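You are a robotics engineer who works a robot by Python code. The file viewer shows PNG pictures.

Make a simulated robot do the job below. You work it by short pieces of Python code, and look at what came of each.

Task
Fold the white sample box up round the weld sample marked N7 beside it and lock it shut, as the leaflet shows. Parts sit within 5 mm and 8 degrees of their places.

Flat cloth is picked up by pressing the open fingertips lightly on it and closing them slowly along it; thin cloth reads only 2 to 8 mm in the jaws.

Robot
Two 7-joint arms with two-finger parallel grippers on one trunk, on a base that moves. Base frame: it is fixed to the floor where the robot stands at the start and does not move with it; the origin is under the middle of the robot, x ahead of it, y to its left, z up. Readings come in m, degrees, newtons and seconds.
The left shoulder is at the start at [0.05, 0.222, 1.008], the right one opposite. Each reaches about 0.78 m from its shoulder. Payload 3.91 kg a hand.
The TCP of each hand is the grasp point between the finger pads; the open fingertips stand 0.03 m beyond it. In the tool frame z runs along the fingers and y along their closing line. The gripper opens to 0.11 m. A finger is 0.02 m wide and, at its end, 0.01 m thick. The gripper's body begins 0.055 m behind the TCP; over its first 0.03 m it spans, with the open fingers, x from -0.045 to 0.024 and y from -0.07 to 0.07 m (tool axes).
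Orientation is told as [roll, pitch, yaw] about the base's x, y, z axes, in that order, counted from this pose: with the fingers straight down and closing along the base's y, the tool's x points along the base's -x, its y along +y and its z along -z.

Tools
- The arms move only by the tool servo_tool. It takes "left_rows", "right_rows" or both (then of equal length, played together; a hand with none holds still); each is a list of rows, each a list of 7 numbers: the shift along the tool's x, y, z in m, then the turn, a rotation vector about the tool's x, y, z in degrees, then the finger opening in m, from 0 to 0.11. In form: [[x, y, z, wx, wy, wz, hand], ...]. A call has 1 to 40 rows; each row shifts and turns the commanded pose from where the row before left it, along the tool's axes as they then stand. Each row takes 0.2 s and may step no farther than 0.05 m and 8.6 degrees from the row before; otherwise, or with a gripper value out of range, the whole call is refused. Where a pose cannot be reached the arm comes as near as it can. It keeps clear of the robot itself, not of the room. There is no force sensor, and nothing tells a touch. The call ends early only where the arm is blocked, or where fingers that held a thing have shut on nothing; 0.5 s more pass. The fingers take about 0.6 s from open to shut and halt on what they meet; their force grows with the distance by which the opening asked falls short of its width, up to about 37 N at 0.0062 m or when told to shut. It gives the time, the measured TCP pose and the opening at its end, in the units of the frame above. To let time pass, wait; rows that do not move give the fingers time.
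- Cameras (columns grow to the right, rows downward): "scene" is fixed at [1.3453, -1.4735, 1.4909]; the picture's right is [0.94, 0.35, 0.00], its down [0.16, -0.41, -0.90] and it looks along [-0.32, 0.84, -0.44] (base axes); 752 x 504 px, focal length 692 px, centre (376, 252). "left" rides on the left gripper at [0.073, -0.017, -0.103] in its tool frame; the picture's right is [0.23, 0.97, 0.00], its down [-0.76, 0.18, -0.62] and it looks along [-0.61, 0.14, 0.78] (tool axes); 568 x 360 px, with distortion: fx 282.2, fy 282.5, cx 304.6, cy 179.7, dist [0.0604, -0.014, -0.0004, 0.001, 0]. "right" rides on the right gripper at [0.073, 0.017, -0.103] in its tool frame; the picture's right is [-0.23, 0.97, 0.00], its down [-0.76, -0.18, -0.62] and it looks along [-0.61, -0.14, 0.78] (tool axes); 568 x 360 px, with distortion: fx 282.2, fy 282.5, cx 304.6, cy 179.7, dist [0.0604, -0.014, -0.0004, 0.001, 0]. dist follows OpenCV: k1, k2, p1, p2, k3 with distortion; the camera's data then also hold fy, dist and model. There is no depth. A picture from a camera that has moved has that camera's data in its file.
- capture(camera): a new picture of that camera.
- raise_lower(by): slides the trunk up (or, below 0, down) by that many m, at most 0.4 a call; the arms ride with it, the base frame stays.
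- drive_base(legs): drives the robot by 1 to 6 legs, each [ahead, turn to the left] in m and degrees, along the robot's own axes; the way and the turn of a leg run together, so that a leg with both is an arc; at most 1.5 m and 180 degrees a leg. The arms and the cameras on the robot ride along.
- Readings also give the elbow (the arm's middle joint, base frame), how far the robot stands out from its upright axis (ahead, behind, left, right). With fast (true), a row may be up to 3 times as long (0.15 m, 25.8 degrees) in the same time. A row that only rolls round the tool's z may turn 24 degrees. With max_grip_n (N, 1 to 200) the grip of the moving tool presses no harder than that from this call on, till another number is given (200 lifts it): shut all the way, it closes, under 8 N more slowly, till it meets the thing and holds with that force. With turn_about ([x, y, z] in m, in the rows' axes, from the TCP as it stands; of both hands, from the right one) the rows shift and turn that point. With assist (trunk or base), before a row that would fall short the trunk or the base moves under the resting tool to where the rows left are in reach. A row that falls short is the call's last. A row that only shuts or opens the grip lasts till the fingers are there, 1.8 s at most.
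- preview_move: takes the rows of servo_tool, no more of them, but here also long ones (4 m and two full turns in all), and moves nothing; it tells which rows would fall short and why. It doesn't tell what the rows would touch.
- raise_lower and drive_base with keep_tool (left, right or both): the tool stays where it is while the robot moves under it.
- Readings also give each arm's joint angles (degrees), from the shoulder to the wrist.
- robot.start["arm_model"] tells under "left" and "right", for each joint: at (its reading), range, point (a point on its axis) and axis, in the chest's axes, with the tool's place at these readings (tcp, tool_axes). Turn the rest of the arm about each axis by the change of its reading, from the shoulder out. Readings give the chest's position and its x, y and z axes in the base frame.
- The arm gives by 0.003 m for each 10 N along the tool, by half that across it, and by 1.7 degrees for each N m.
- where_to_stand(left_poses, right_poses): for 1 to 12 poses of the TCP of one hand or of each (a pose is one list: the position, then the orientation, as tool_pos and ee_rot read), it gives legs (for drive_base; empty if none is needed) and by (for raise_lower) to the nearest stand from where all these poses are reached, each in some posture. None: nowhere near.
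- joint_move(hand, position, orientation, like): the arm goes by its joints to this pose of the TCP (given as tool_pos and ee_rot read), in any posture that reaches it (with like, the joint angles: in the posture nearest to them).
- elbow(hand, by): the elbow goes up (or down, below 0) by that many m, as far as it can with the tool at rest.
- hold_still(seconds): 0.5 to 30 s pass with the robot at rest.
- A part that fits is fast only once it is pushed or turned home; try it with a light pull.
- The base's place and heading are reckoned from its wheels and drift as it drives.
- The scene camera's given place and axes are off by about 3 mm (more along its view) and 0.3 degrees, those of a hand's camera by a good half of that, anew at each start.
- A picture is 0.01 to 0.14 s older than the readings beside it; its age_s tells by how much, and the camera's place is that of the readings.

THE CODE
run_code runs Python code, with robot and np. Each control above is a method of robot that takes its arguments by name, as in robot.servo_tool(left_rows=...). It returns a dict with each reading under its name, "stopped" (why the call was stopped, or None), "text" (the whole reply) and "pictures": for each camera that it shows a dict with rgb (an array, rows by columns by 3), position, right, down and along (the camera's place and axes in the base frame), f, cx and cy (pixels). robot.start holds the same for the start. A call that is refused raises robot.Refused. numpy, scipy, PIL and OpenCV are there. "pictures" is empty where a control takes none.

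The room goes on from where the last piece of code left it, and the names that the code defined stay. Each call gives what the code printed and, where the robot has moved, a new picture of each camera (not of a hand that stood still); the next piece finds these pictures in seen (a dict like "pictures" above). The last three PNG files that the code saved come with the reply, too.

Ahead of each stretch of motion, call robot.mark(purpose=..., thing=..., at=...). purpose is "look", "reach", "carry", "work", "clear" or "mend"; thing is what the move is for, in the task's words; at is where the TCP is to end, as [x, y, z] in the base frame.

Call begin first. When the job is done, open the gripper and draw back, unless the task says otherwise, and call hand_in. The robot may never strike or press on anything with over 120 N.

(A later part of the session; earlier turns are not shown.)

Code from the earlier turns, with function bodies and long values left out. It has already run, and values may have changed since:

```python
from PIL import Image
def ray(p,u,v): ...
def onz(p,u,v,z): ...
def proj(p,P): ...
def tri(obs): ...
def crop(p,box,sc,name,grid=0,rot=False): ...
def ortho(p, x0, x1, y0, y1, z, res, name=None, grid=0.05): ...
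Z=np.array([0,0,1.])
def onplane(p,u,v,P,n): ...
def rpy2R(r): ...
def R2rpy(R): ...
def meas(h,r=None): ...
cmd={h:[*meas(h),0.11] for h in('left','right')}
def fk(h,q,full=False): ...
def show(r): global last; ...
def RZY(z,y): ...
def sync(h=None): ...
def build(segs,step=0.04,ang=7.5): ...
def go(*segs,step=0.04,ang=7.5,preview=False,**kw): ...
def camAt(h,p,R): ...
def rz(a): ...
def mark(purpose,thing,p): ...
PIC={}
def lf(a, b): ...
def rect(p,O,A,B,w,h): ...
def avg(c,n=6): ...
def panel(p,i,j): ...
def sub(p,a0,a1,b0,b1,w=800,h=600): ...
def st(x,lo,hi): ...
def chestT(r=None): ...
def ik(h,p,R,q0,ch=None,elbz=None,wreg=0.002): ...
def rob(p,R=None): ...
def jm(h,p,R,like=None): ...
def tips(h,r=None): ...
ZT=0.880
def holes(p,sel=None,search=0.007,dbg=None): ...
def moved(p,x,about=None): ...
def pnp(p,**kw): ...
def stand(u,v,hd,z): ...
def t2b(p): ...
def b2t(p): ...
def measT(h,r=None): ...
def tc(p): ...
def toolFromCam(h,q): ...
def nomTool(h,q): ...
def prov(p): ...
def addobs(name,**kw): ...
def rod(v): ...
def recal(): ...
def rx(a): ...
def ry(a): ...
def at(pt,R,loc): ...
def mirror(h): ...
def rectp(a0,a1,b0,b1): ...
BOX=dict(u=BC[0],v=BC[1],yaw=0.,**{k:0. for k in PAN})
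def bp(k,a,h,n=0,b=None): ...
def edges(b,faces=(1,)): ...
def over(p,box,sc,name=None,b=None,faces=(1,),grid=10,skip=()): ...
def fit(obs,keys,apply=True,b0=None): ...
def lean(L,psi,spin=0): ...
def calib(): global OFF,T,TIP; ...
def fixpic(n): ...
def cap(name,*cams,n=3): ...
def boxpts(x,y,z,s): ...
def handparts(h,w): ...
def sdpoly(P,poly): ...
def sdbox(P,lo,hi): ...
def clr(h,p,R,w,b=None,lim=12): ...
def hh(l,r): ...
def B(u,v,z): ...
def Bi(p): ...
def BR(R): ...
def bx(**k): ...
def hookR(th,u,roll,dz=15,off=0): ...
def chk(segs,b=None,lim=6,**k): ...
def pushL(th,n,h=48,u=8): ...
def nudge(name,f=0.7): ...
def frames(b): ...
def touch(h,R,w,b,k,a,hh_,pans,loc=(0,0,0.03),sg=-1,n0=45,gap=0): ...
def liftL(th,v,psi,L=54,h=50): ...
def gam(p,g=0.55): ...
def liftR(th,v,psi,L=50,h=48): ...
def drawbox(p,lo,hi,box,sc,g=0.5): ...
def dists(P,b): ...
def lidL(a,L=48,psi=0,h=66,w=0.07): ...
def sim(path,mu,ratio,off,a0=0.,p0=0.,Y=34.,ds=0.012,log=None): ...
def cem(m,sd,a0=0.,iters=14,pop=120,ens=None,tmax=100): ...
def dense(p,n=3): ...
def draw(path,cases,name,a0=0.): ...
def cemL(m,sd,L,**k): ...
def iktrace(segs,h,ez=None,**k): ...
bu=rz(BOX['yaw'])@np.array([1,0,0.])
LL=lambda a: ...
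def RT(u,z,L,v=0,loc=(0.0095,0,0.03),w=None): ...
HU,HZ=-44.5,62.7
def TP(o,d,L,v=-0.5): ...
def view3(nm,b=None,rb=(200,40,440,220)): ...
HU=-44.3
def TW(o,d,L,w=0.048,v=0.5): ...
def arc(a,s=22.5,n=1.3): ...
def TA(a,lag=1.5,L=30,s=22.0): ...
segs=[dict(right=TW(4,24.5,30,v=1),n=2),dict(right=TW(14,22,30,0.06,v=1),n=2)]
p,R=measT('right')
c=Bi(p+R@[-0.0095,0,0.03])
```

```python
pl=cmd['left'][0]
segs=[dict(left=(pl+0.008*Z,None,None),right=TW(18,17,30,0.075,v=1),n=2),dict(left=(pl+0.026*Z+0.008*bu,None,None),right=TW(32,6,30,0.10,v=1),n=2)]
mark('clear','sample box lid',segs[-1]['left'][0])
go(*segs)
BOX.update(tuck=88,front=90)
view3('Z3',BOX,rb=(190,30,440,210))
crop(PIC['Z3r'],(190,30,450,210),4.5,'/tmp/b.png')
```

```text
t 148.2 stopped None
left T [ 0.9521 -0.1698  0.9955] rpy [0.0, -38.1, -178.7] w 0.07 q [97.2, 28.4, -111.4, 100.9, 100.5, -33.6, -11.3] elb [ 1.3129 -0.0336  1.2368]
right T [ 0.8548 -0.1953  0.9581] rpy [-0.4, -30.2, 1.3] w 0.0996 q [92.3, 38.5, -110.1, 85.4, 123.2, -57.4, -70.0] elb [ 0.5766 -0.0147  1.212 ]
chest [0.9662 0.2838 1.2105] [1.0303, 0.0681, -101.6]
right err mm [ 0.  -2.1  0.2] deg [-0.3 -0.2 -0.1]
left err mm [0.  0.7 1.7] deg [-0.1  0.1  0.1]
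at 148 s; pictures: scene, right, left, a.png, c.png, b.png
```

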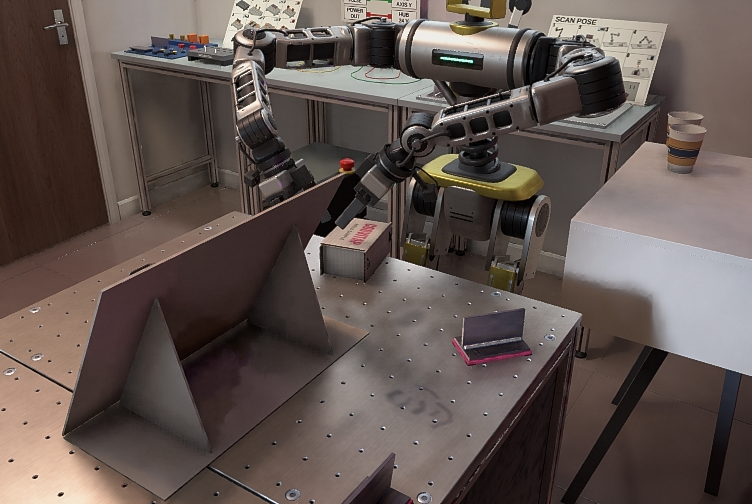

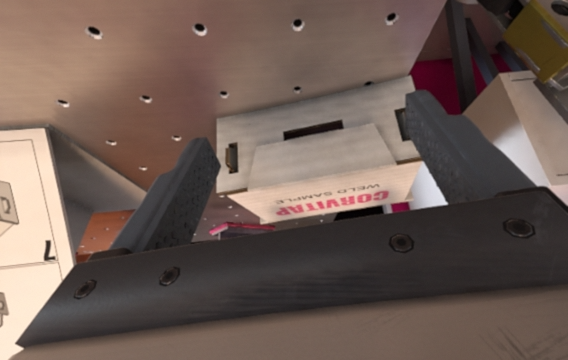

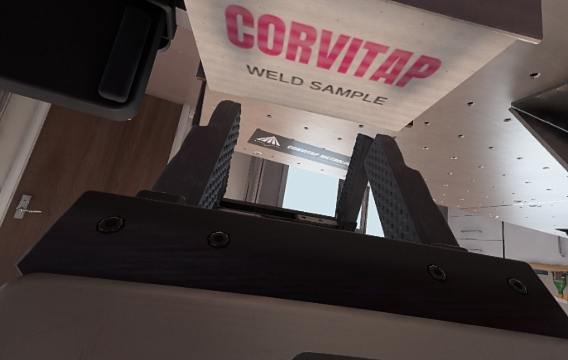

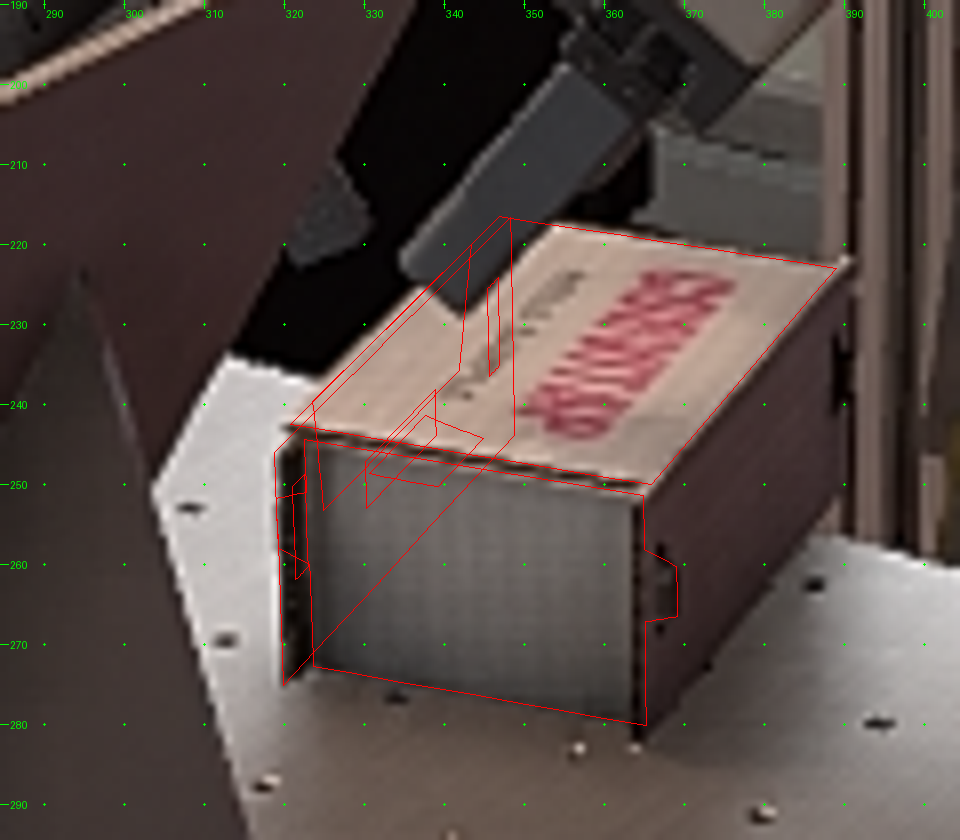

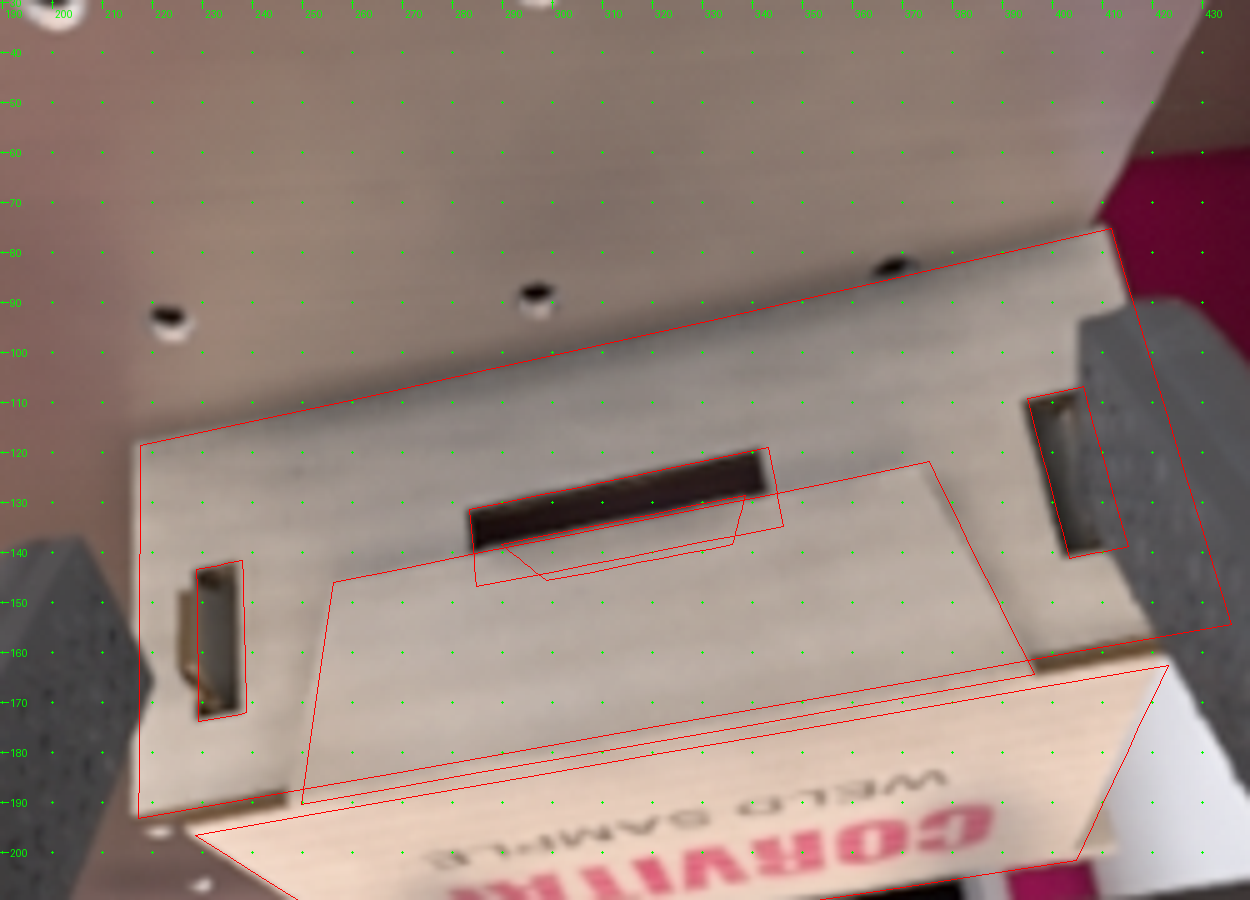

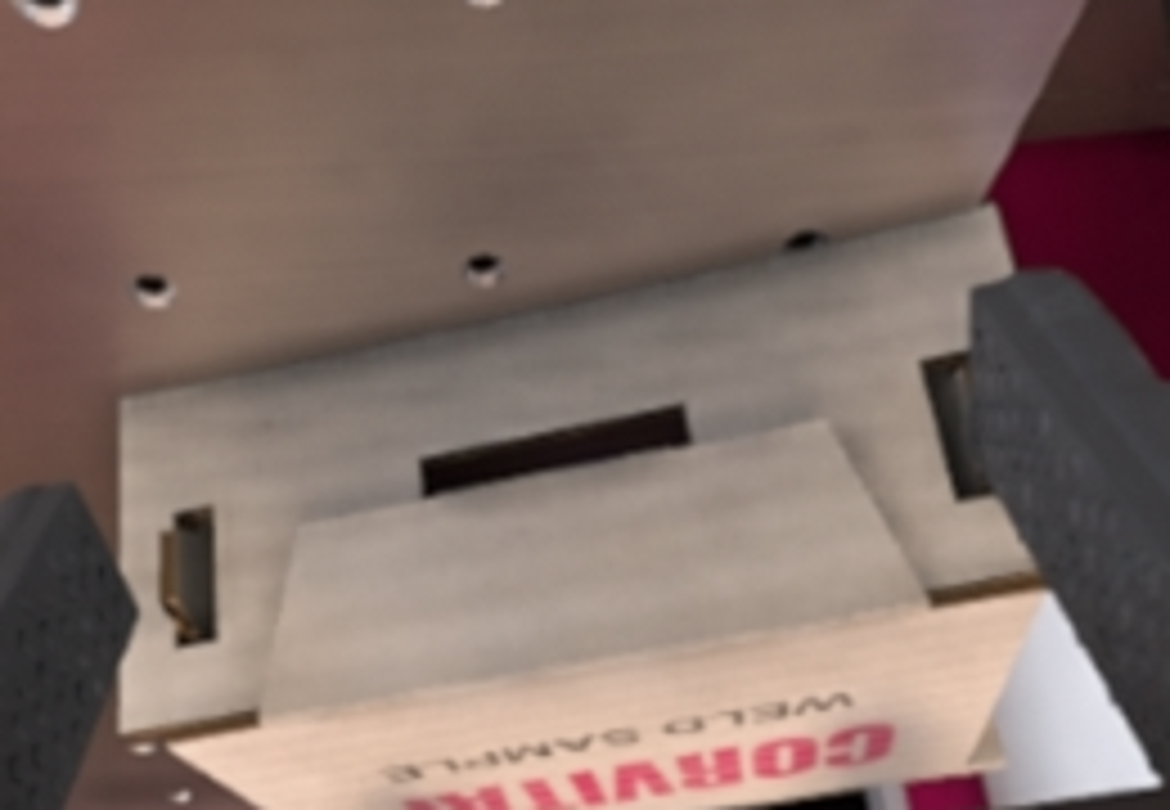

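```python
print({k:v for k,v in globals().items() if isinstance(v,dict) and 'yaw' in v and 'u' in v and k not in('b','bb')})
print(list(PIC))
r_=PIC['Or'];save=dict(BOX);BOX.update(u=0.9514,v=-0.1707,yaw=13.3)
for z in (50,51.6,53):
    A=Bi(onz(r_,226.5,88.5,ZT+z/1000));C=Bi(onz(r_,396.3,48.7,ZT+z/1000));print(z,A,C,'centre',(A+C)/2,'len',np.linalg.norm(A-C).round(1),'yaw',np.degrees(np.arctan2(A[0]-C[0],C[1]-A[1])).round(1))
BOX.update(save)
s0=robot.start['pictures']['scene']
crop(s0,(230,170,540,380),3.5,'/tmp/a.png',grid=20);crop(PIC['Z3s'],(230,170,540,380),3.5,'/tmp/b.png',grid=20)
Image.fromarray(np.vstack([s0['rgb'],PIC['Z3s']['rgb']])).save('/tmp/c.png')
```

```text
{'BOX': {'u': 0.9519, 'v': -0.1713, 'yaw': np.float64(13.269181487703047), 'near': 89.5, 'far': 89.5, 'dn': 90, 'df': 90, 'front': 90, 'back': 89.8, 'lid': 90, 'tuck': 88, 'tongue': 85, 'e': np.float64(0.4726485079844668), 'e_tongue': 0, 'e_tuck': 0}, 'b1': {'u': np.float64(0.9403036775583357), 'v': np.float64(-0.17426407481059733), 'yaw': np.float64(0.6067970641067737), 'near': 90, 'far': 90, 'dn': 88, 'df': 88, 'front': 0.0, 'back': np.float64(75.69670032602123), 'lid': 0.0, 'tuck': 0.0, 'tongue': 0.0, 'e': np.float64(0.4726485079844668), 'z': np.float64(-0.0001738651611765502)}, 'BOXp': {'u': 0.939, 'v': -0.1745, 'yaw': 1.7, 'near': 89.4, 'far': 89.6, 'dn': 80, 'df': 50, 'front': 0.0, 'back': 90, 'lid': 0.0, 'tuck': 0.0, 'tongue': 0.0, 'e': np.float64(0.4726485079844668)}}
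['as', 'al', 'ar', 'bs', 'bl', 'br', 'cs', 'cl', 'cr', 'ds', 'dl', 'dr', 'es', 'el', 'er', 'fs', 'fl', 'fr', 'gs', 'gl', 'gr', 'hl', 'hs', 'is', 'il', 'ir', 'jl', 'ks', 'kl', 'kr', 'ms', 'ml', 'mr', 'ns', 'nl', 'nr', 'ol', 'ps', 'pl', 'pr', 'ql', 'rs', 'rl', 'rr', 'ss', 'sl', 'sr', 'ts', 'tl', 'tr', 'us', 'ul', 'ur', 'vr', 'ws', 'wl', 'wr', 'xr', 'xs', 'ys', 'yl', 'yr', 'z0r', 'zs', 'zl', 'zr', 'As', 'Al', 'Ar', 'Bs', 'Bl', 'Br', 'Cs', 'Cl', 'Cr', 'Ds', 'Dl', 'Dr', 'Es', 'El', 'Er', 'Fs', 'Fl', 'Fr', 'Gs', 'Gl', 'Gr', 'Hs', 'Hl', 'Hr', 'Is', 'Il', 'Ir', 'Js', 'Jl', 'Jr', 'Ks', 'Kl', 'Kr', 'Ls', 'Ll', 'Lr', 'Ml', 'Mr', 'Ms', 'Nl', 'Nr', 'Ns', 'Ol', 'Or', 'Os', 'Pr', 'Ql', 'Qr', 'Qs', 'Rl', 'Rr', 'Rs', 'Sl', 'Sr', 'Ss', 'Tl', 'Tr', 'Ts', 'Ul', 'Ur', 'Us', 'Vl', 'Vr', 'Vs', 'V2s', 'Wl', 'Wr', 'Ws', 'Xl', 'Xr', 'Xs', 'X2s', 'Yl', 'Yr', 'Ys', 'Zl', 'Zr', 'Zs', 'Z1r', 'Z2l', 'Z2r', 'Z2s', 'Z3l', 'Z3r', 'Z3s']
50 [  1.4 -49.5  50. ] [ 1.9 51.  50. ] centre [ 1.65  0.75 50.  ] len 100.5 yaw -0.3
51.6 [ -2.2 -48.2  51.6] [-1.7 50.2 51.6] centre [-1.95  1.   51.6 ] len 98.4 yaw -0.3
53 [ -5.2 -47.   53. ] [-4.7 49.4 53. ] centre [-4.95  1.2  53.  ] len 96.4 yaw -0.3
at 148 s; pictures: a.png, b.png, c.png
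```

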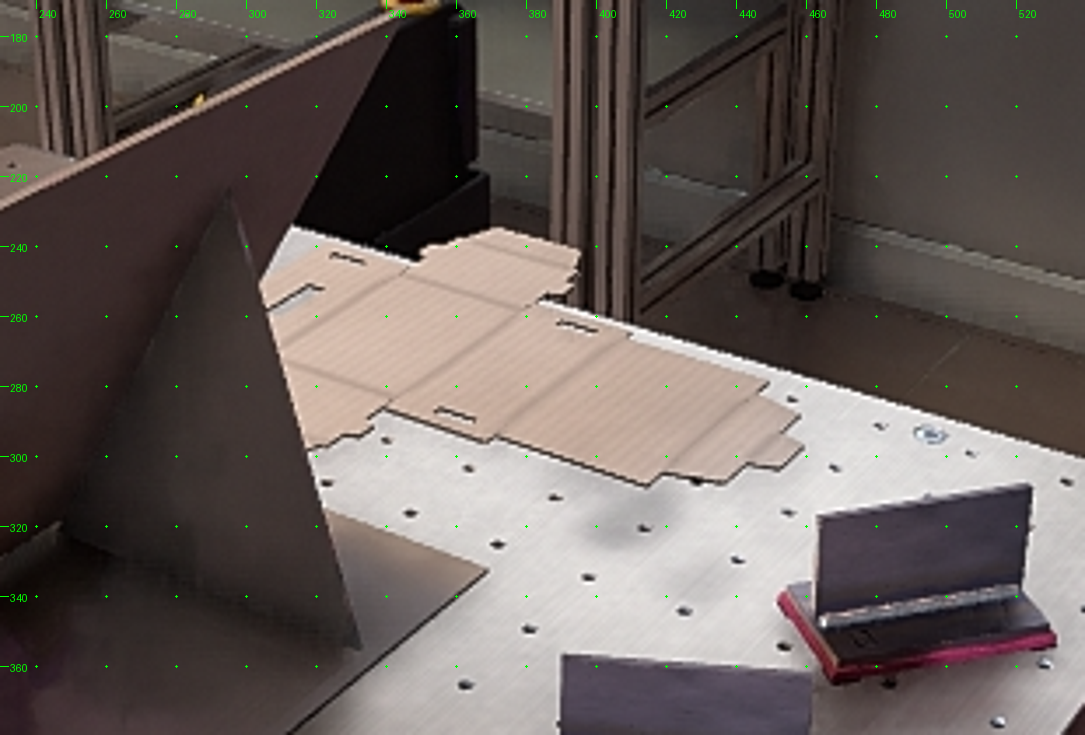

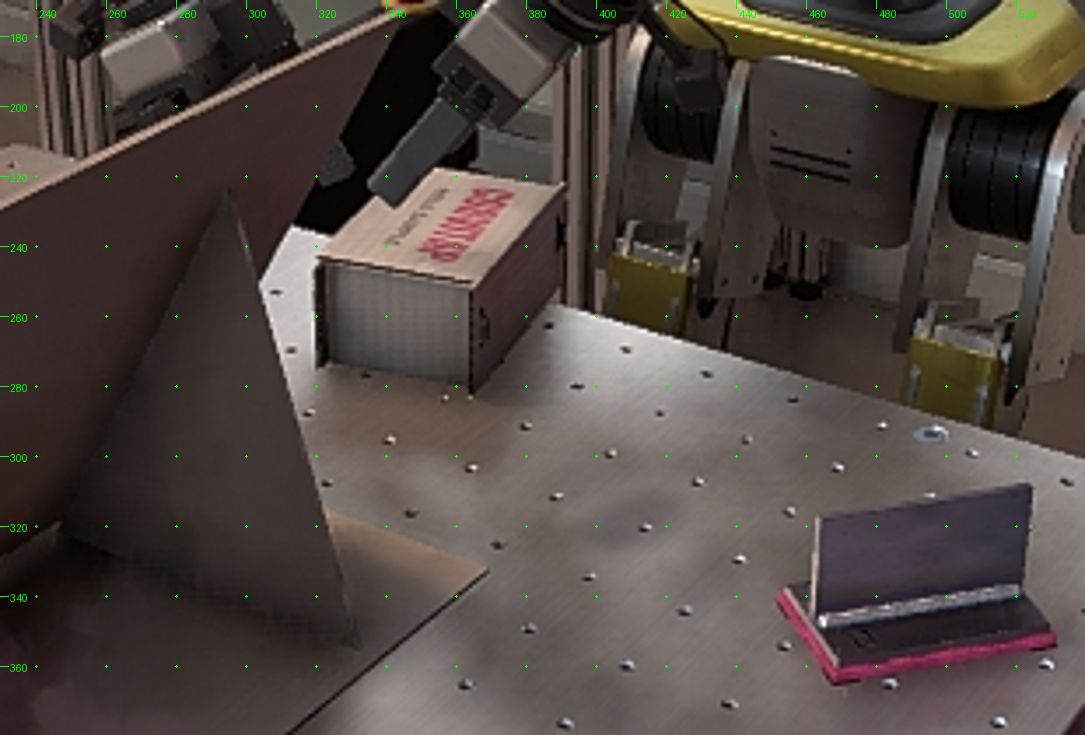

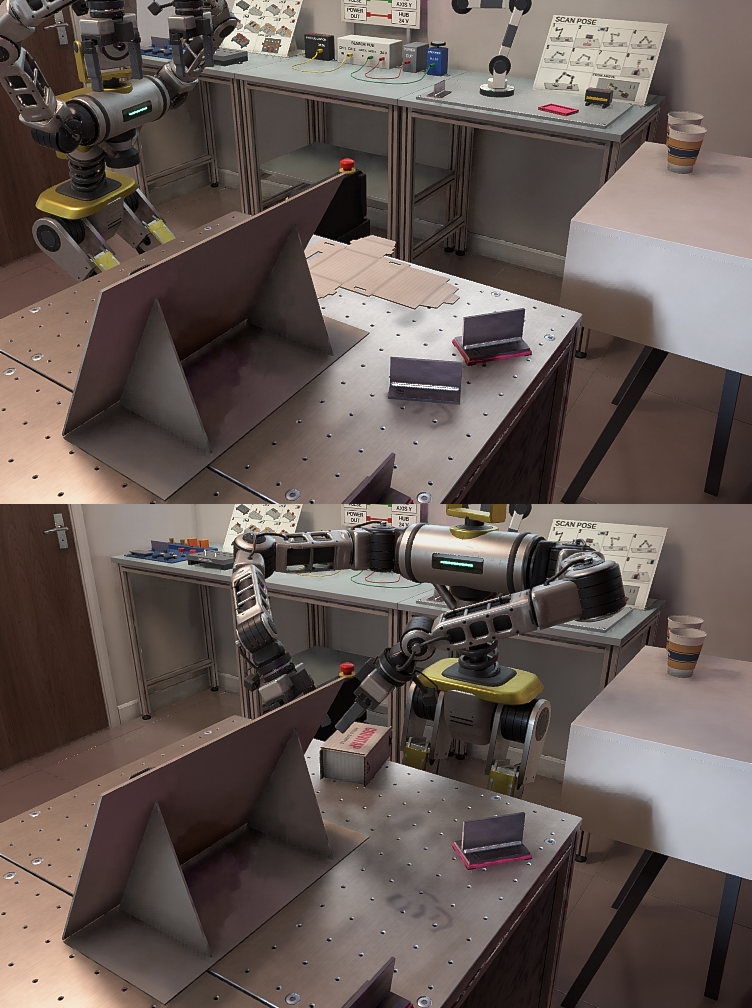

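```python
s_=PIC['as'];flat=bx(near=0,far=0,dn=0,df=0,front=0,back=0,lid=0,tuck=0,tongue=0,u=0.944,v=-0.185,yaw=0)
b0=fit([(s_,'back',-71,62,1.3,410,265),(s_,'back',71,62,1.3,369.5,295),(s_,'lid',63,88,1.3,415,307.5),(s_,'lid',-63,88,1.3,449,279),(s_,'back',71,0,1.3,339,286)],['u','v','yaw'],apply=False,b0=flat)
over(s_,(290,220,470,320),6,'/tmp/a.png',b=b0,skip=('s',))
RG=BR(lean(22,90));pg=B(-1.5,2,56)
segs=[dict(left=(B(0,3,130),BR(lean(33,25)),0.09),right=(B(-135,5,110),BR(lean(30,175)),0.11),n=3),
      dict(left=(B(-1.5,12,128),BR(lean(25,72)),0.11),right=(B(-185,30,170),BR(lean(28,160)),0.11),n=6),
      dict(left=(B(-1.5,14,106),RG,0.11),n=3),
      dict(left=(pg,RG,0.11),n=3)]
chk(segs,BOX,12);iktrace(segs,'left');go(*segs,preview=True)
```

```text
{'u': 0.9382, 'v': -0.1952, 'yaw': 0.5} res [-0.  -0.5 -0.6  0.7 -0.5  0.3 -0.  -0.8  1.2  0.3]
14 {'right': {}, 'left': {'f+:back': 9.0, 'f+:lid': 9.3, 'f-:tuck': 11.2}} 73.8
15 {'right': {}, 'left': {'f+:back': 9.0, 'f+:lid': 9.3, 'f-:tuck': 10.5}} 73.2
16 {'right': {}, 'left': {'f+:back': 9.0, 'f+:lid': 9.3, 'f-:tuck': 10.2, 'f-:tongue': 11.3}} 75.2
left [  0.2   1.3 117.9] [ 100.2   27.3 -114.1  103.4   92.5  -32.5    3.9] 0.0 [ 1.311 -0.034  1.251]
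left [  0.2   1.9 121.9] [ 102.2   26.2 -115.1  105.4   84.9  -33.9   18.3] 0.0 [ 1.306 -0.034  1.261]
left [  0.1   2.4 126. ] [ 103.5   25.1 -115.   107.    78.7  -37.    31. ] 0.0 [ 1.3   -0.035  1.267]
left [  0.   3. 130.] [ 104.5   23.7 -114.6  108.1   74.5  -41.    41.8] 0.0 [ 1.294 -0.037  1.273]
left [ -0.2   4.3 129.7] [ 104.7   22.1 -114.1  108.8   71.4  -44.9   51.8] 0.0 [ 1.286 -0.039  1.274]
left [ -0.4   5.6 129.4] [ 104.9   20.4 -113.7  108.9   69.7  -49.    60.7] 0.0 [ 1.277 -0.042  1.276]
left [ -0.6   6.9 129.1] [ 105.    18.4 -113.2  108.7   69.1  -53.1   68.6] 0.0 [ 1.267 -0.044  1.277]
left [ -0.9   8.1 128.9] [ 105.2   16.3 -112.8  108.    69.5  -57.    75.7] 0.0 [ 1.257 -0.047  1.279]
left [ -1.1   9.4 128.6] [ 105.4   14.1 -112.5  106.8   70.6  -60.8   82.3] 0.0 [ 1.245 -0.049  1.281]
left [ -1.3  10.7 128.3] [ 105.5   11.9 -112.2  105.3   72.3  -64.4   88.2] 0.0 [ 1.234 -0.051  1.282]
left [ -1.5  12.  128. ] [ 105.5    9.7 -111.8  103.5   74.4  -67.8   93.7] 0.0 [ 1.223 -0.052  1.283]
left [ -1.5  12.7 120.7] [ 104.3    8.1 -111.8  101.6   75.2  -70.    98.8] 0.0 [ 1.215 -0.054  1.277]
left [ -1.5  13.3 113.3] [ 103.1    6.6 -111.7   99.5   76.2  -72.1  103.6] 0.0 [ 1.207 -0.056  1.271]
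left [ -1.5  14.  106. ] [ 101.8    5.2 -111.6   97.3   77.3  -74.1  108.1] 0.0 [ 1.199 -0.058  1.264]
left [-1.5 10.  89.3] [  99.3    5.  -112.3   96.    75.   -73.4  108.1] 0.0 [ 1.198 -0.06   1.251]
left [-1.5  6.  72.7] [  96.8    4.8 -113.    94.5   72.8  -72.7  107.9] 0.0 [ 1.198 -0.061  1.238]
left [-1.5  2.  56. ] [  94.3    4.6 -113.6   92.8   70.7  -71.8  107.6] 0.0 [ 1.197 -0.062  1.225]
17 every row is in reach
at 148 s; pictures: scene, a.png
```

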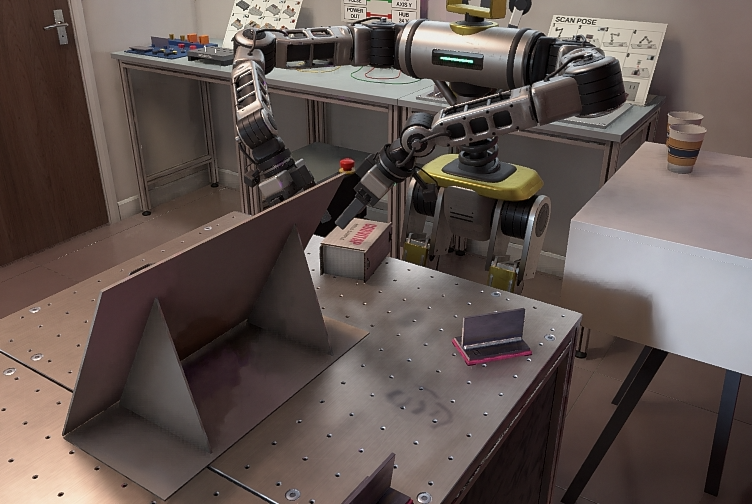

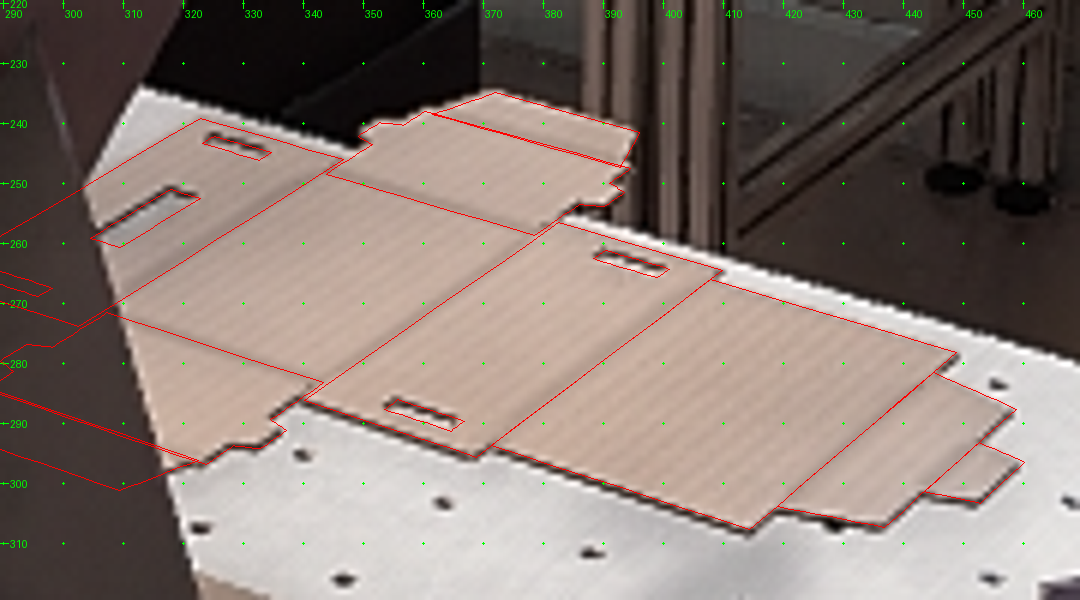

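```python
mark('mend','sample box',pg)
go(*segs)
cap('Z4','left','scene')
over(gam(PIC['Z4l'],0.8),(120,0,500,240),3,'/tmp/b.png',grid=20,faces=(-1,),skip=('s','dn','df','far'))
```

```text
t 152.0 stopped None
left T [ 0.9505 -0.1687  0.937 ] rpy [0.1, -21.8, -88.7] w 0.1101 q [99.2, 2.7, -118.5, 93.2, 75.1, -67.2, 109.1] elb [ 1.1878 -0.0602  1.2458]
right T [ 0.7631 -0.1853  1.0513] rpy [0.1, -28.1, -18.9] w 0.1103 q [108.2, 56.4, -112.5, 98.1, 120.6, -62.3, -50.6] elb [0.5085 0.0599 1.2593]
chest [0.9664 0.2847 1.2078] [1.0303, 0.0681, -101.6]
right err mm [-1.9 -0.8  1.3] deg [ 0.  -0.1 -0.1]
left err mm [0.5 1.  1. ] deg [ 0.2 -0.   0.1]
at 152 s; pictures: scene, right, left, b.png
```

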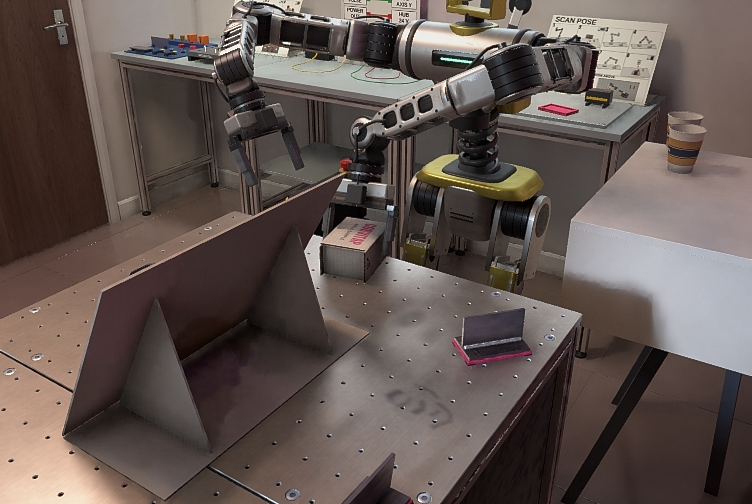

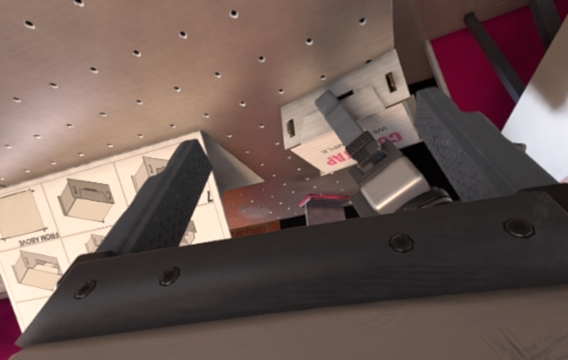

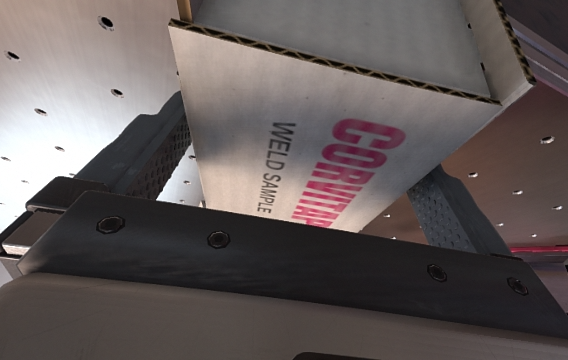

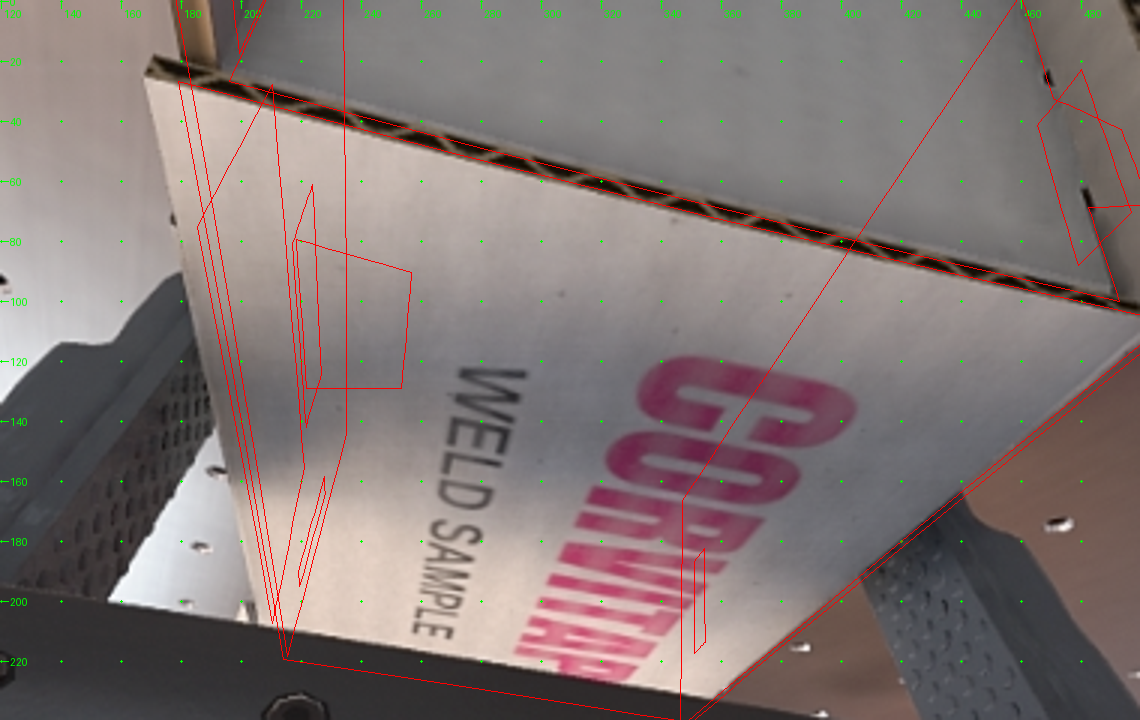

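```python
Q=rz(0.5-BOX['yaw']);c0=B(0,0,0);c1=np.array([0.9382,-0.1952,ZT])
pt=c1+Q@(pg-c0);Rt=Q@RG
mark('mend','sample box',pt)
go(dict(left=(None,None,0.085),n=1),max_grip_n=7)
go(dict(left=(pt+np.array([-0.0005,-0.0012,0]),Rt,0.085),n=5))
cap('Z5','left','right','scene')
b1=bx(u=0.9382,v=-0.1952,yaw=0.5)
over(PIC['Z5s'],(285,190,405,295),8,'/tmp/a.png',grid=10,faces=(-1,),b=b1,skip=('s','dn','df','near'))
over(gam(PIC['Z5r'],0.8),(230,30,440,200),5,'/tmp/c.png',grid=20,faces=(-1,),b=b1,skip=('s','dn','df','far','back'))
```

```text
t 153.7 stopped None
left T [ 0.9509 -0.1675  0.9349] rpy [0.0, -21.8, -88.7] w 0.092 q [99.1, 2.7, -118.4, 93.2, 75.1, -67.2, 109.2] elb [ 1.1878 -0.0602  1.2458]
right T [ 0.7629 -0.1851  1.0513] rpy [0.1, -28.1, -18.9] w 0.1103 q [108.2, 56.4, -112.5, 98.1, 120.6, -62.3, -50.6] elb [0.5085 0.0599 1.2593]
chest [0.9664 0.2849 1.2078] [1.0303, 0.0681, -101.6]
left err mm [ 1.   2.2 -1.1] deg [0.2 0.1 0.1]
t 155.1 stopped None
left T [ 0.9357 -0.1933  0.9377] rpy [0.1, -22.0, -101.5] w 0.0919 q [98.4, 2.4, -118.4, 87.9, 75.8, -61.4, 92.8] elb [ 1.1866 -0.0591  1.2433]
right T [ 0.763  -0.1851  1.0514] rpy [0.1, -28.1, -18.9] w 0.1103 q [108.2, 56.4, -112.5, 98.1, 120.6, -62.3, -50.6] elb [0.5085 0.0599 1.2593]
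chest [0.9664 0.285  1.2075] [1.0303, 0.0681, -101.6]
left err mm [-0.5  1.1  1.7] deg [-0.  -0.1  0.1]
at 155 s; pictures: scene, left, a.png, c.png
```

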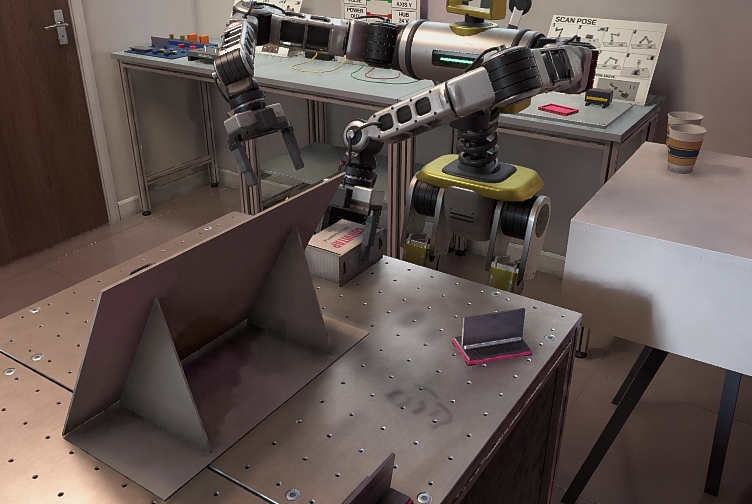

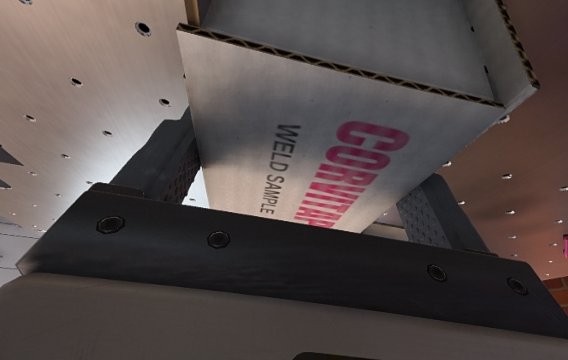

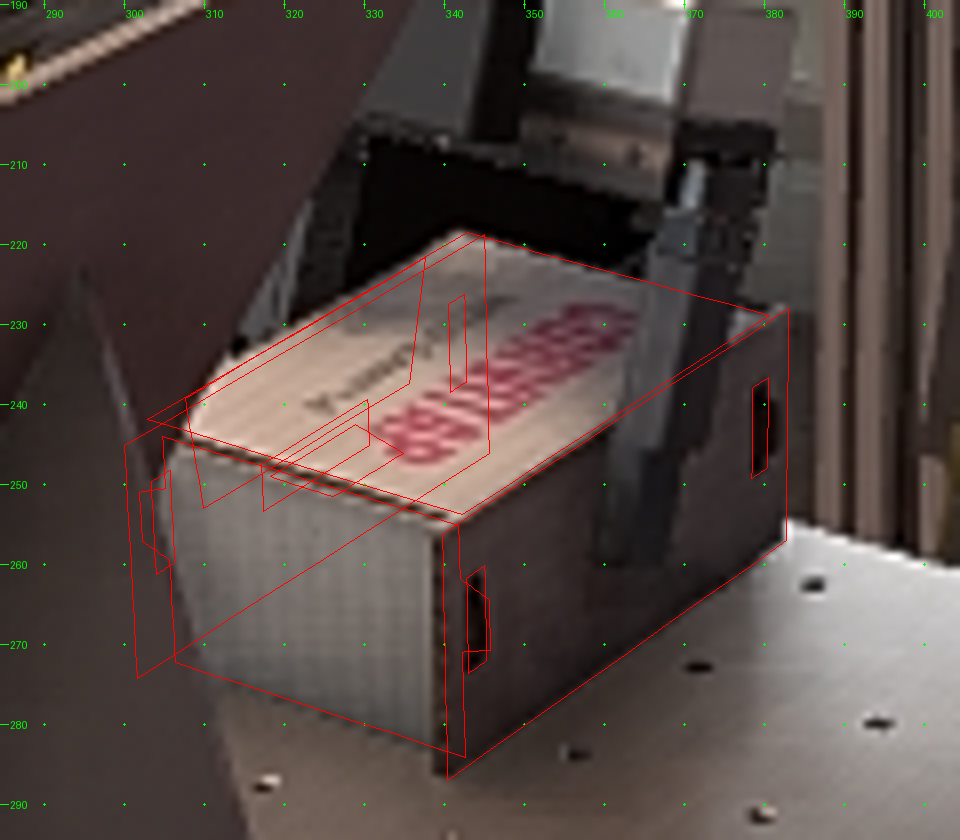

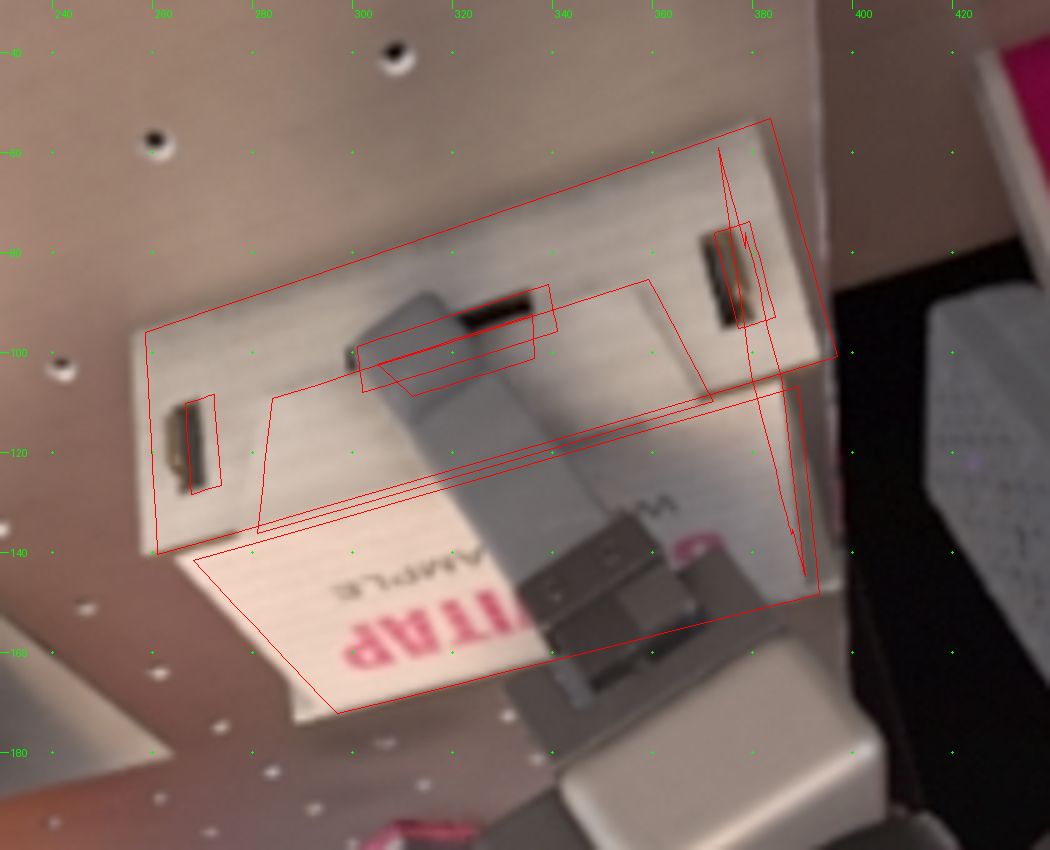

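```python
BOX.update(u=0.9382,v=-0.1975,yaw=0.5)
p0=cmd['left'][0];pe=p0+np.array([0.08,0.07,0.17])
mark('clear','sample box',pe)
go(dict(left=(None,None,0.11),n=1),max_grip_n=200)
go(dict(left=(p0+np.array([0,0.016,0.06]),None,0.11),n=3),dict(left=(pe,None,0.11),n=4))
robot.hold_still(seconds=2)
cap('Z6','left','right','scene')
crop(PIC['Z6s'],(285,190,405,295),8,'/tmp/a.png')
crop(gam(PIC['Z6r'],0.9),(230,30,440,200),5,'/tmp/b.png')
over(gam(PIC['Z6r'],0.8),(230,30,440,200),5,'/tmp/c.png',grid=20,faces=(-1,),skip=('s','dn','df','far','back','near'))
```

```text
t 155.7 stopped None
left T [ 0.9354 -0.1932  0.9377] rpy [0.1, -21.9, -101.6] w 0.1103 q [98.4, 2.4, -118.4, 87.9, 75.8, -61.4, 92.7] elb [ 1.1866 -0.0591  1.2433]
right T [ 0.7629 -0.1851  1.0513] rpy [0.1, -28.1, -18.9] w 0.1103 q [108.2, 56.4, -112.5, 98.1, 120.6, -62.3, -50.6] elb [0.5099 0.0577 1.2568]
chest [0.9664 0.2849 1.2075] [1.0303, 0.0681, -101.6]
left err mm [-0.7  1.2  1.7] deg [ 0.1 -0.1 -0. ]
t 157.7 stopped None
left T [ 1.0134 -0.1236  1.1096] rpy [0.0, -22.0, -101.6] w 0.1103 q [121.1, 23.4, -106.7, 115.6, 92.1, -74.7, 90.9] elb [ 1.2925 -0.0059  1.3465]
right T [ 0.7628 -0.1853  1.051 ] rpy [0.1, -28.2, -19.0] w 0.1103 q [108.1, 56.4, -112.5, 98.1, 120.6, -62.2, -50.6] elb [0.5106 0.0563 1.2576]
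chest [0.9662 0.2848 1.208 ] [1.0302, 0.0681, -101.6]
left err mm [-2.7  0.9  3.6] deg [-0.   0.  -0.1]
at 160 s; pictures: scene, left, a.png, b.png, c.png
```

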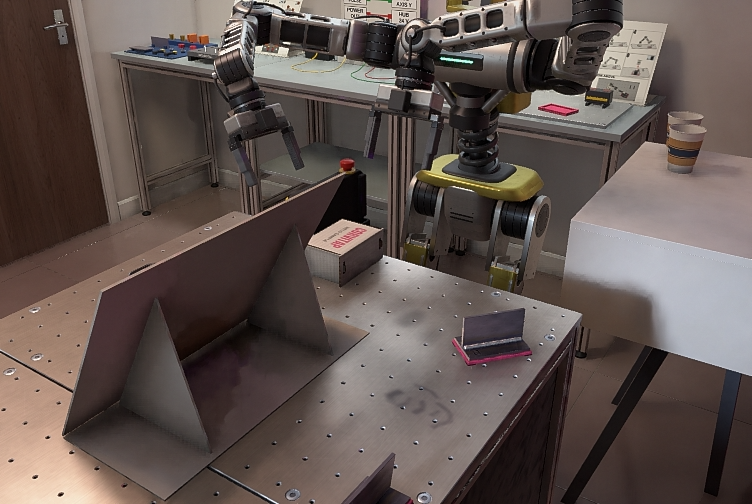

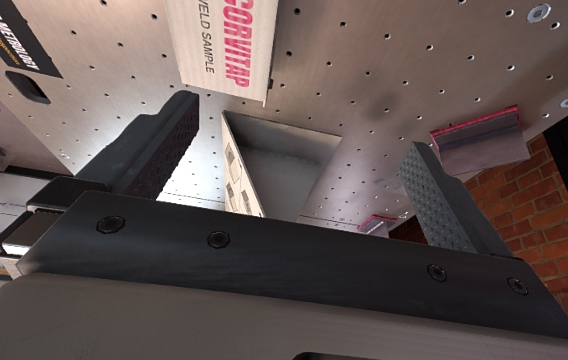

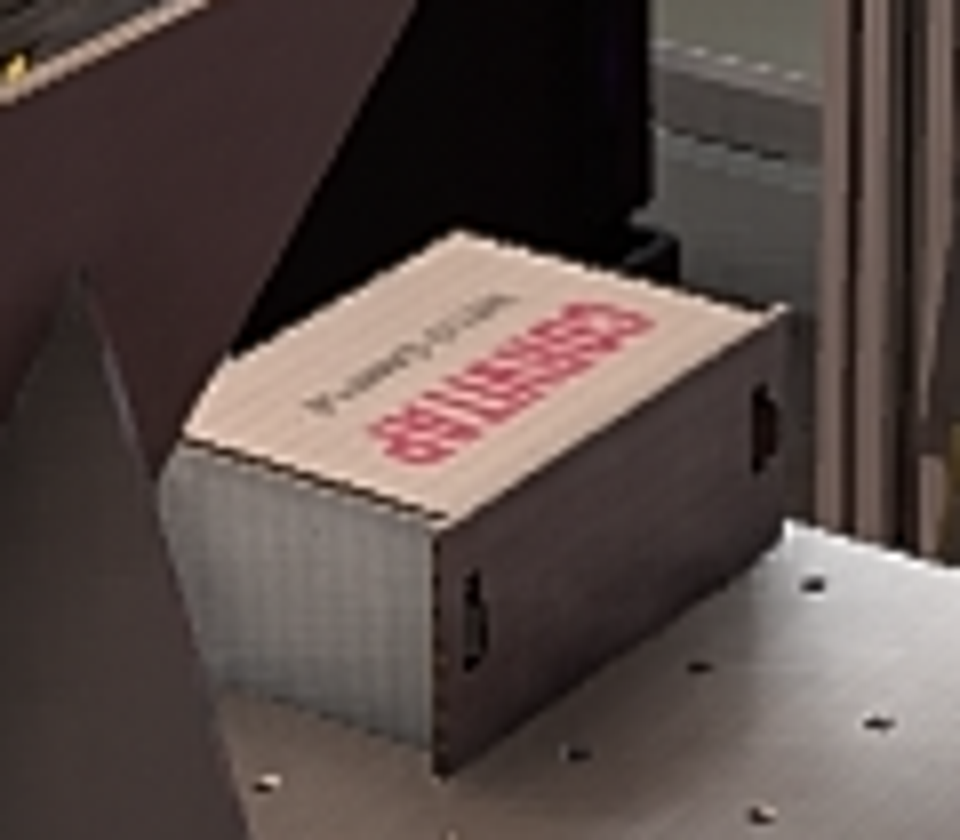

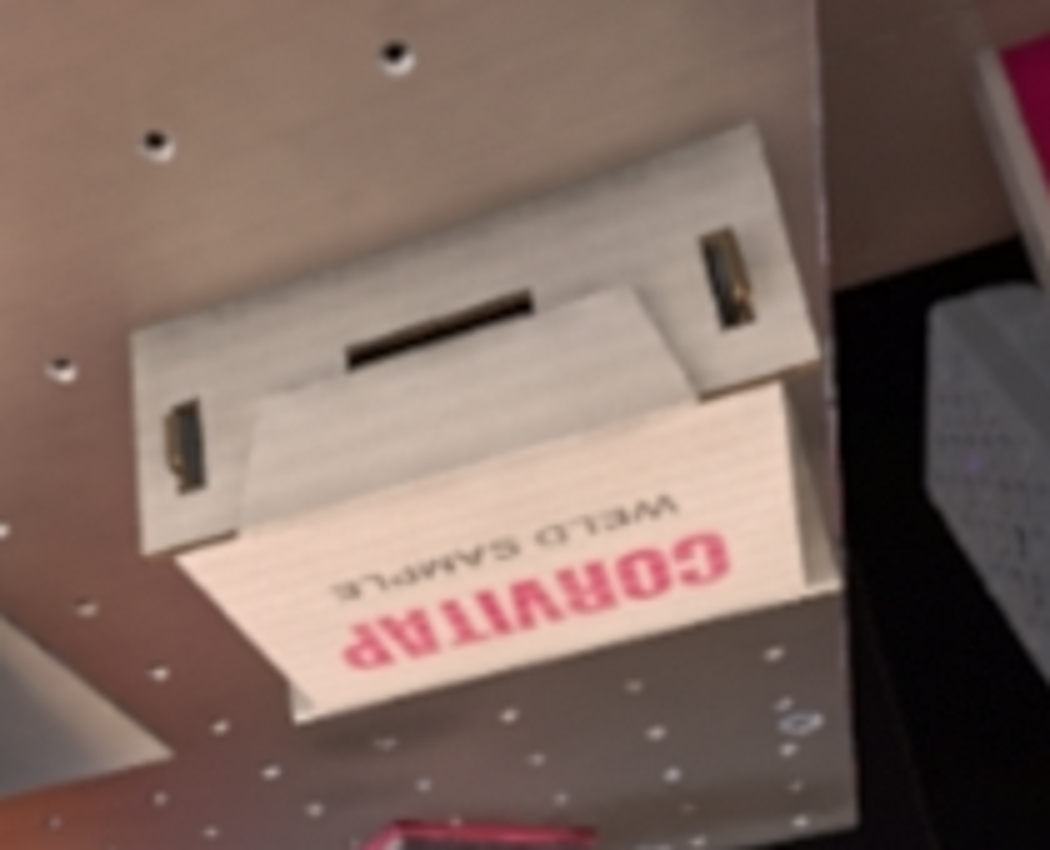

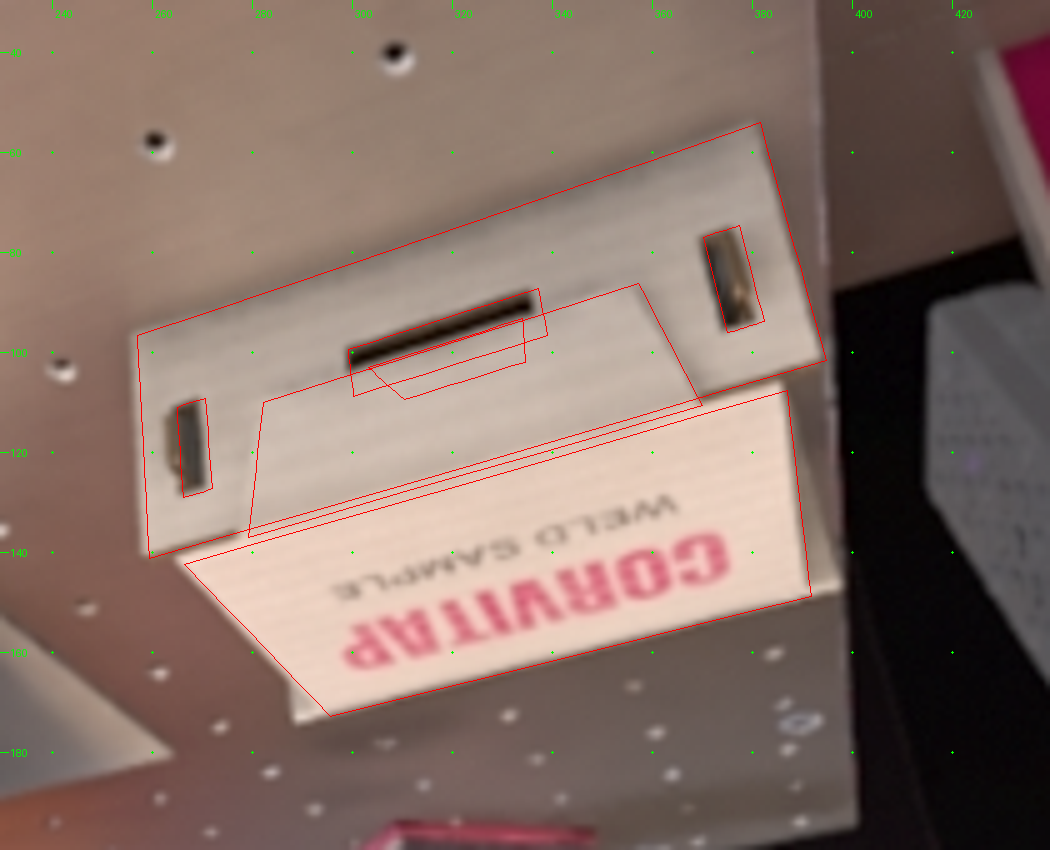

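Request:
hand_in()

```text
Handed in.
```

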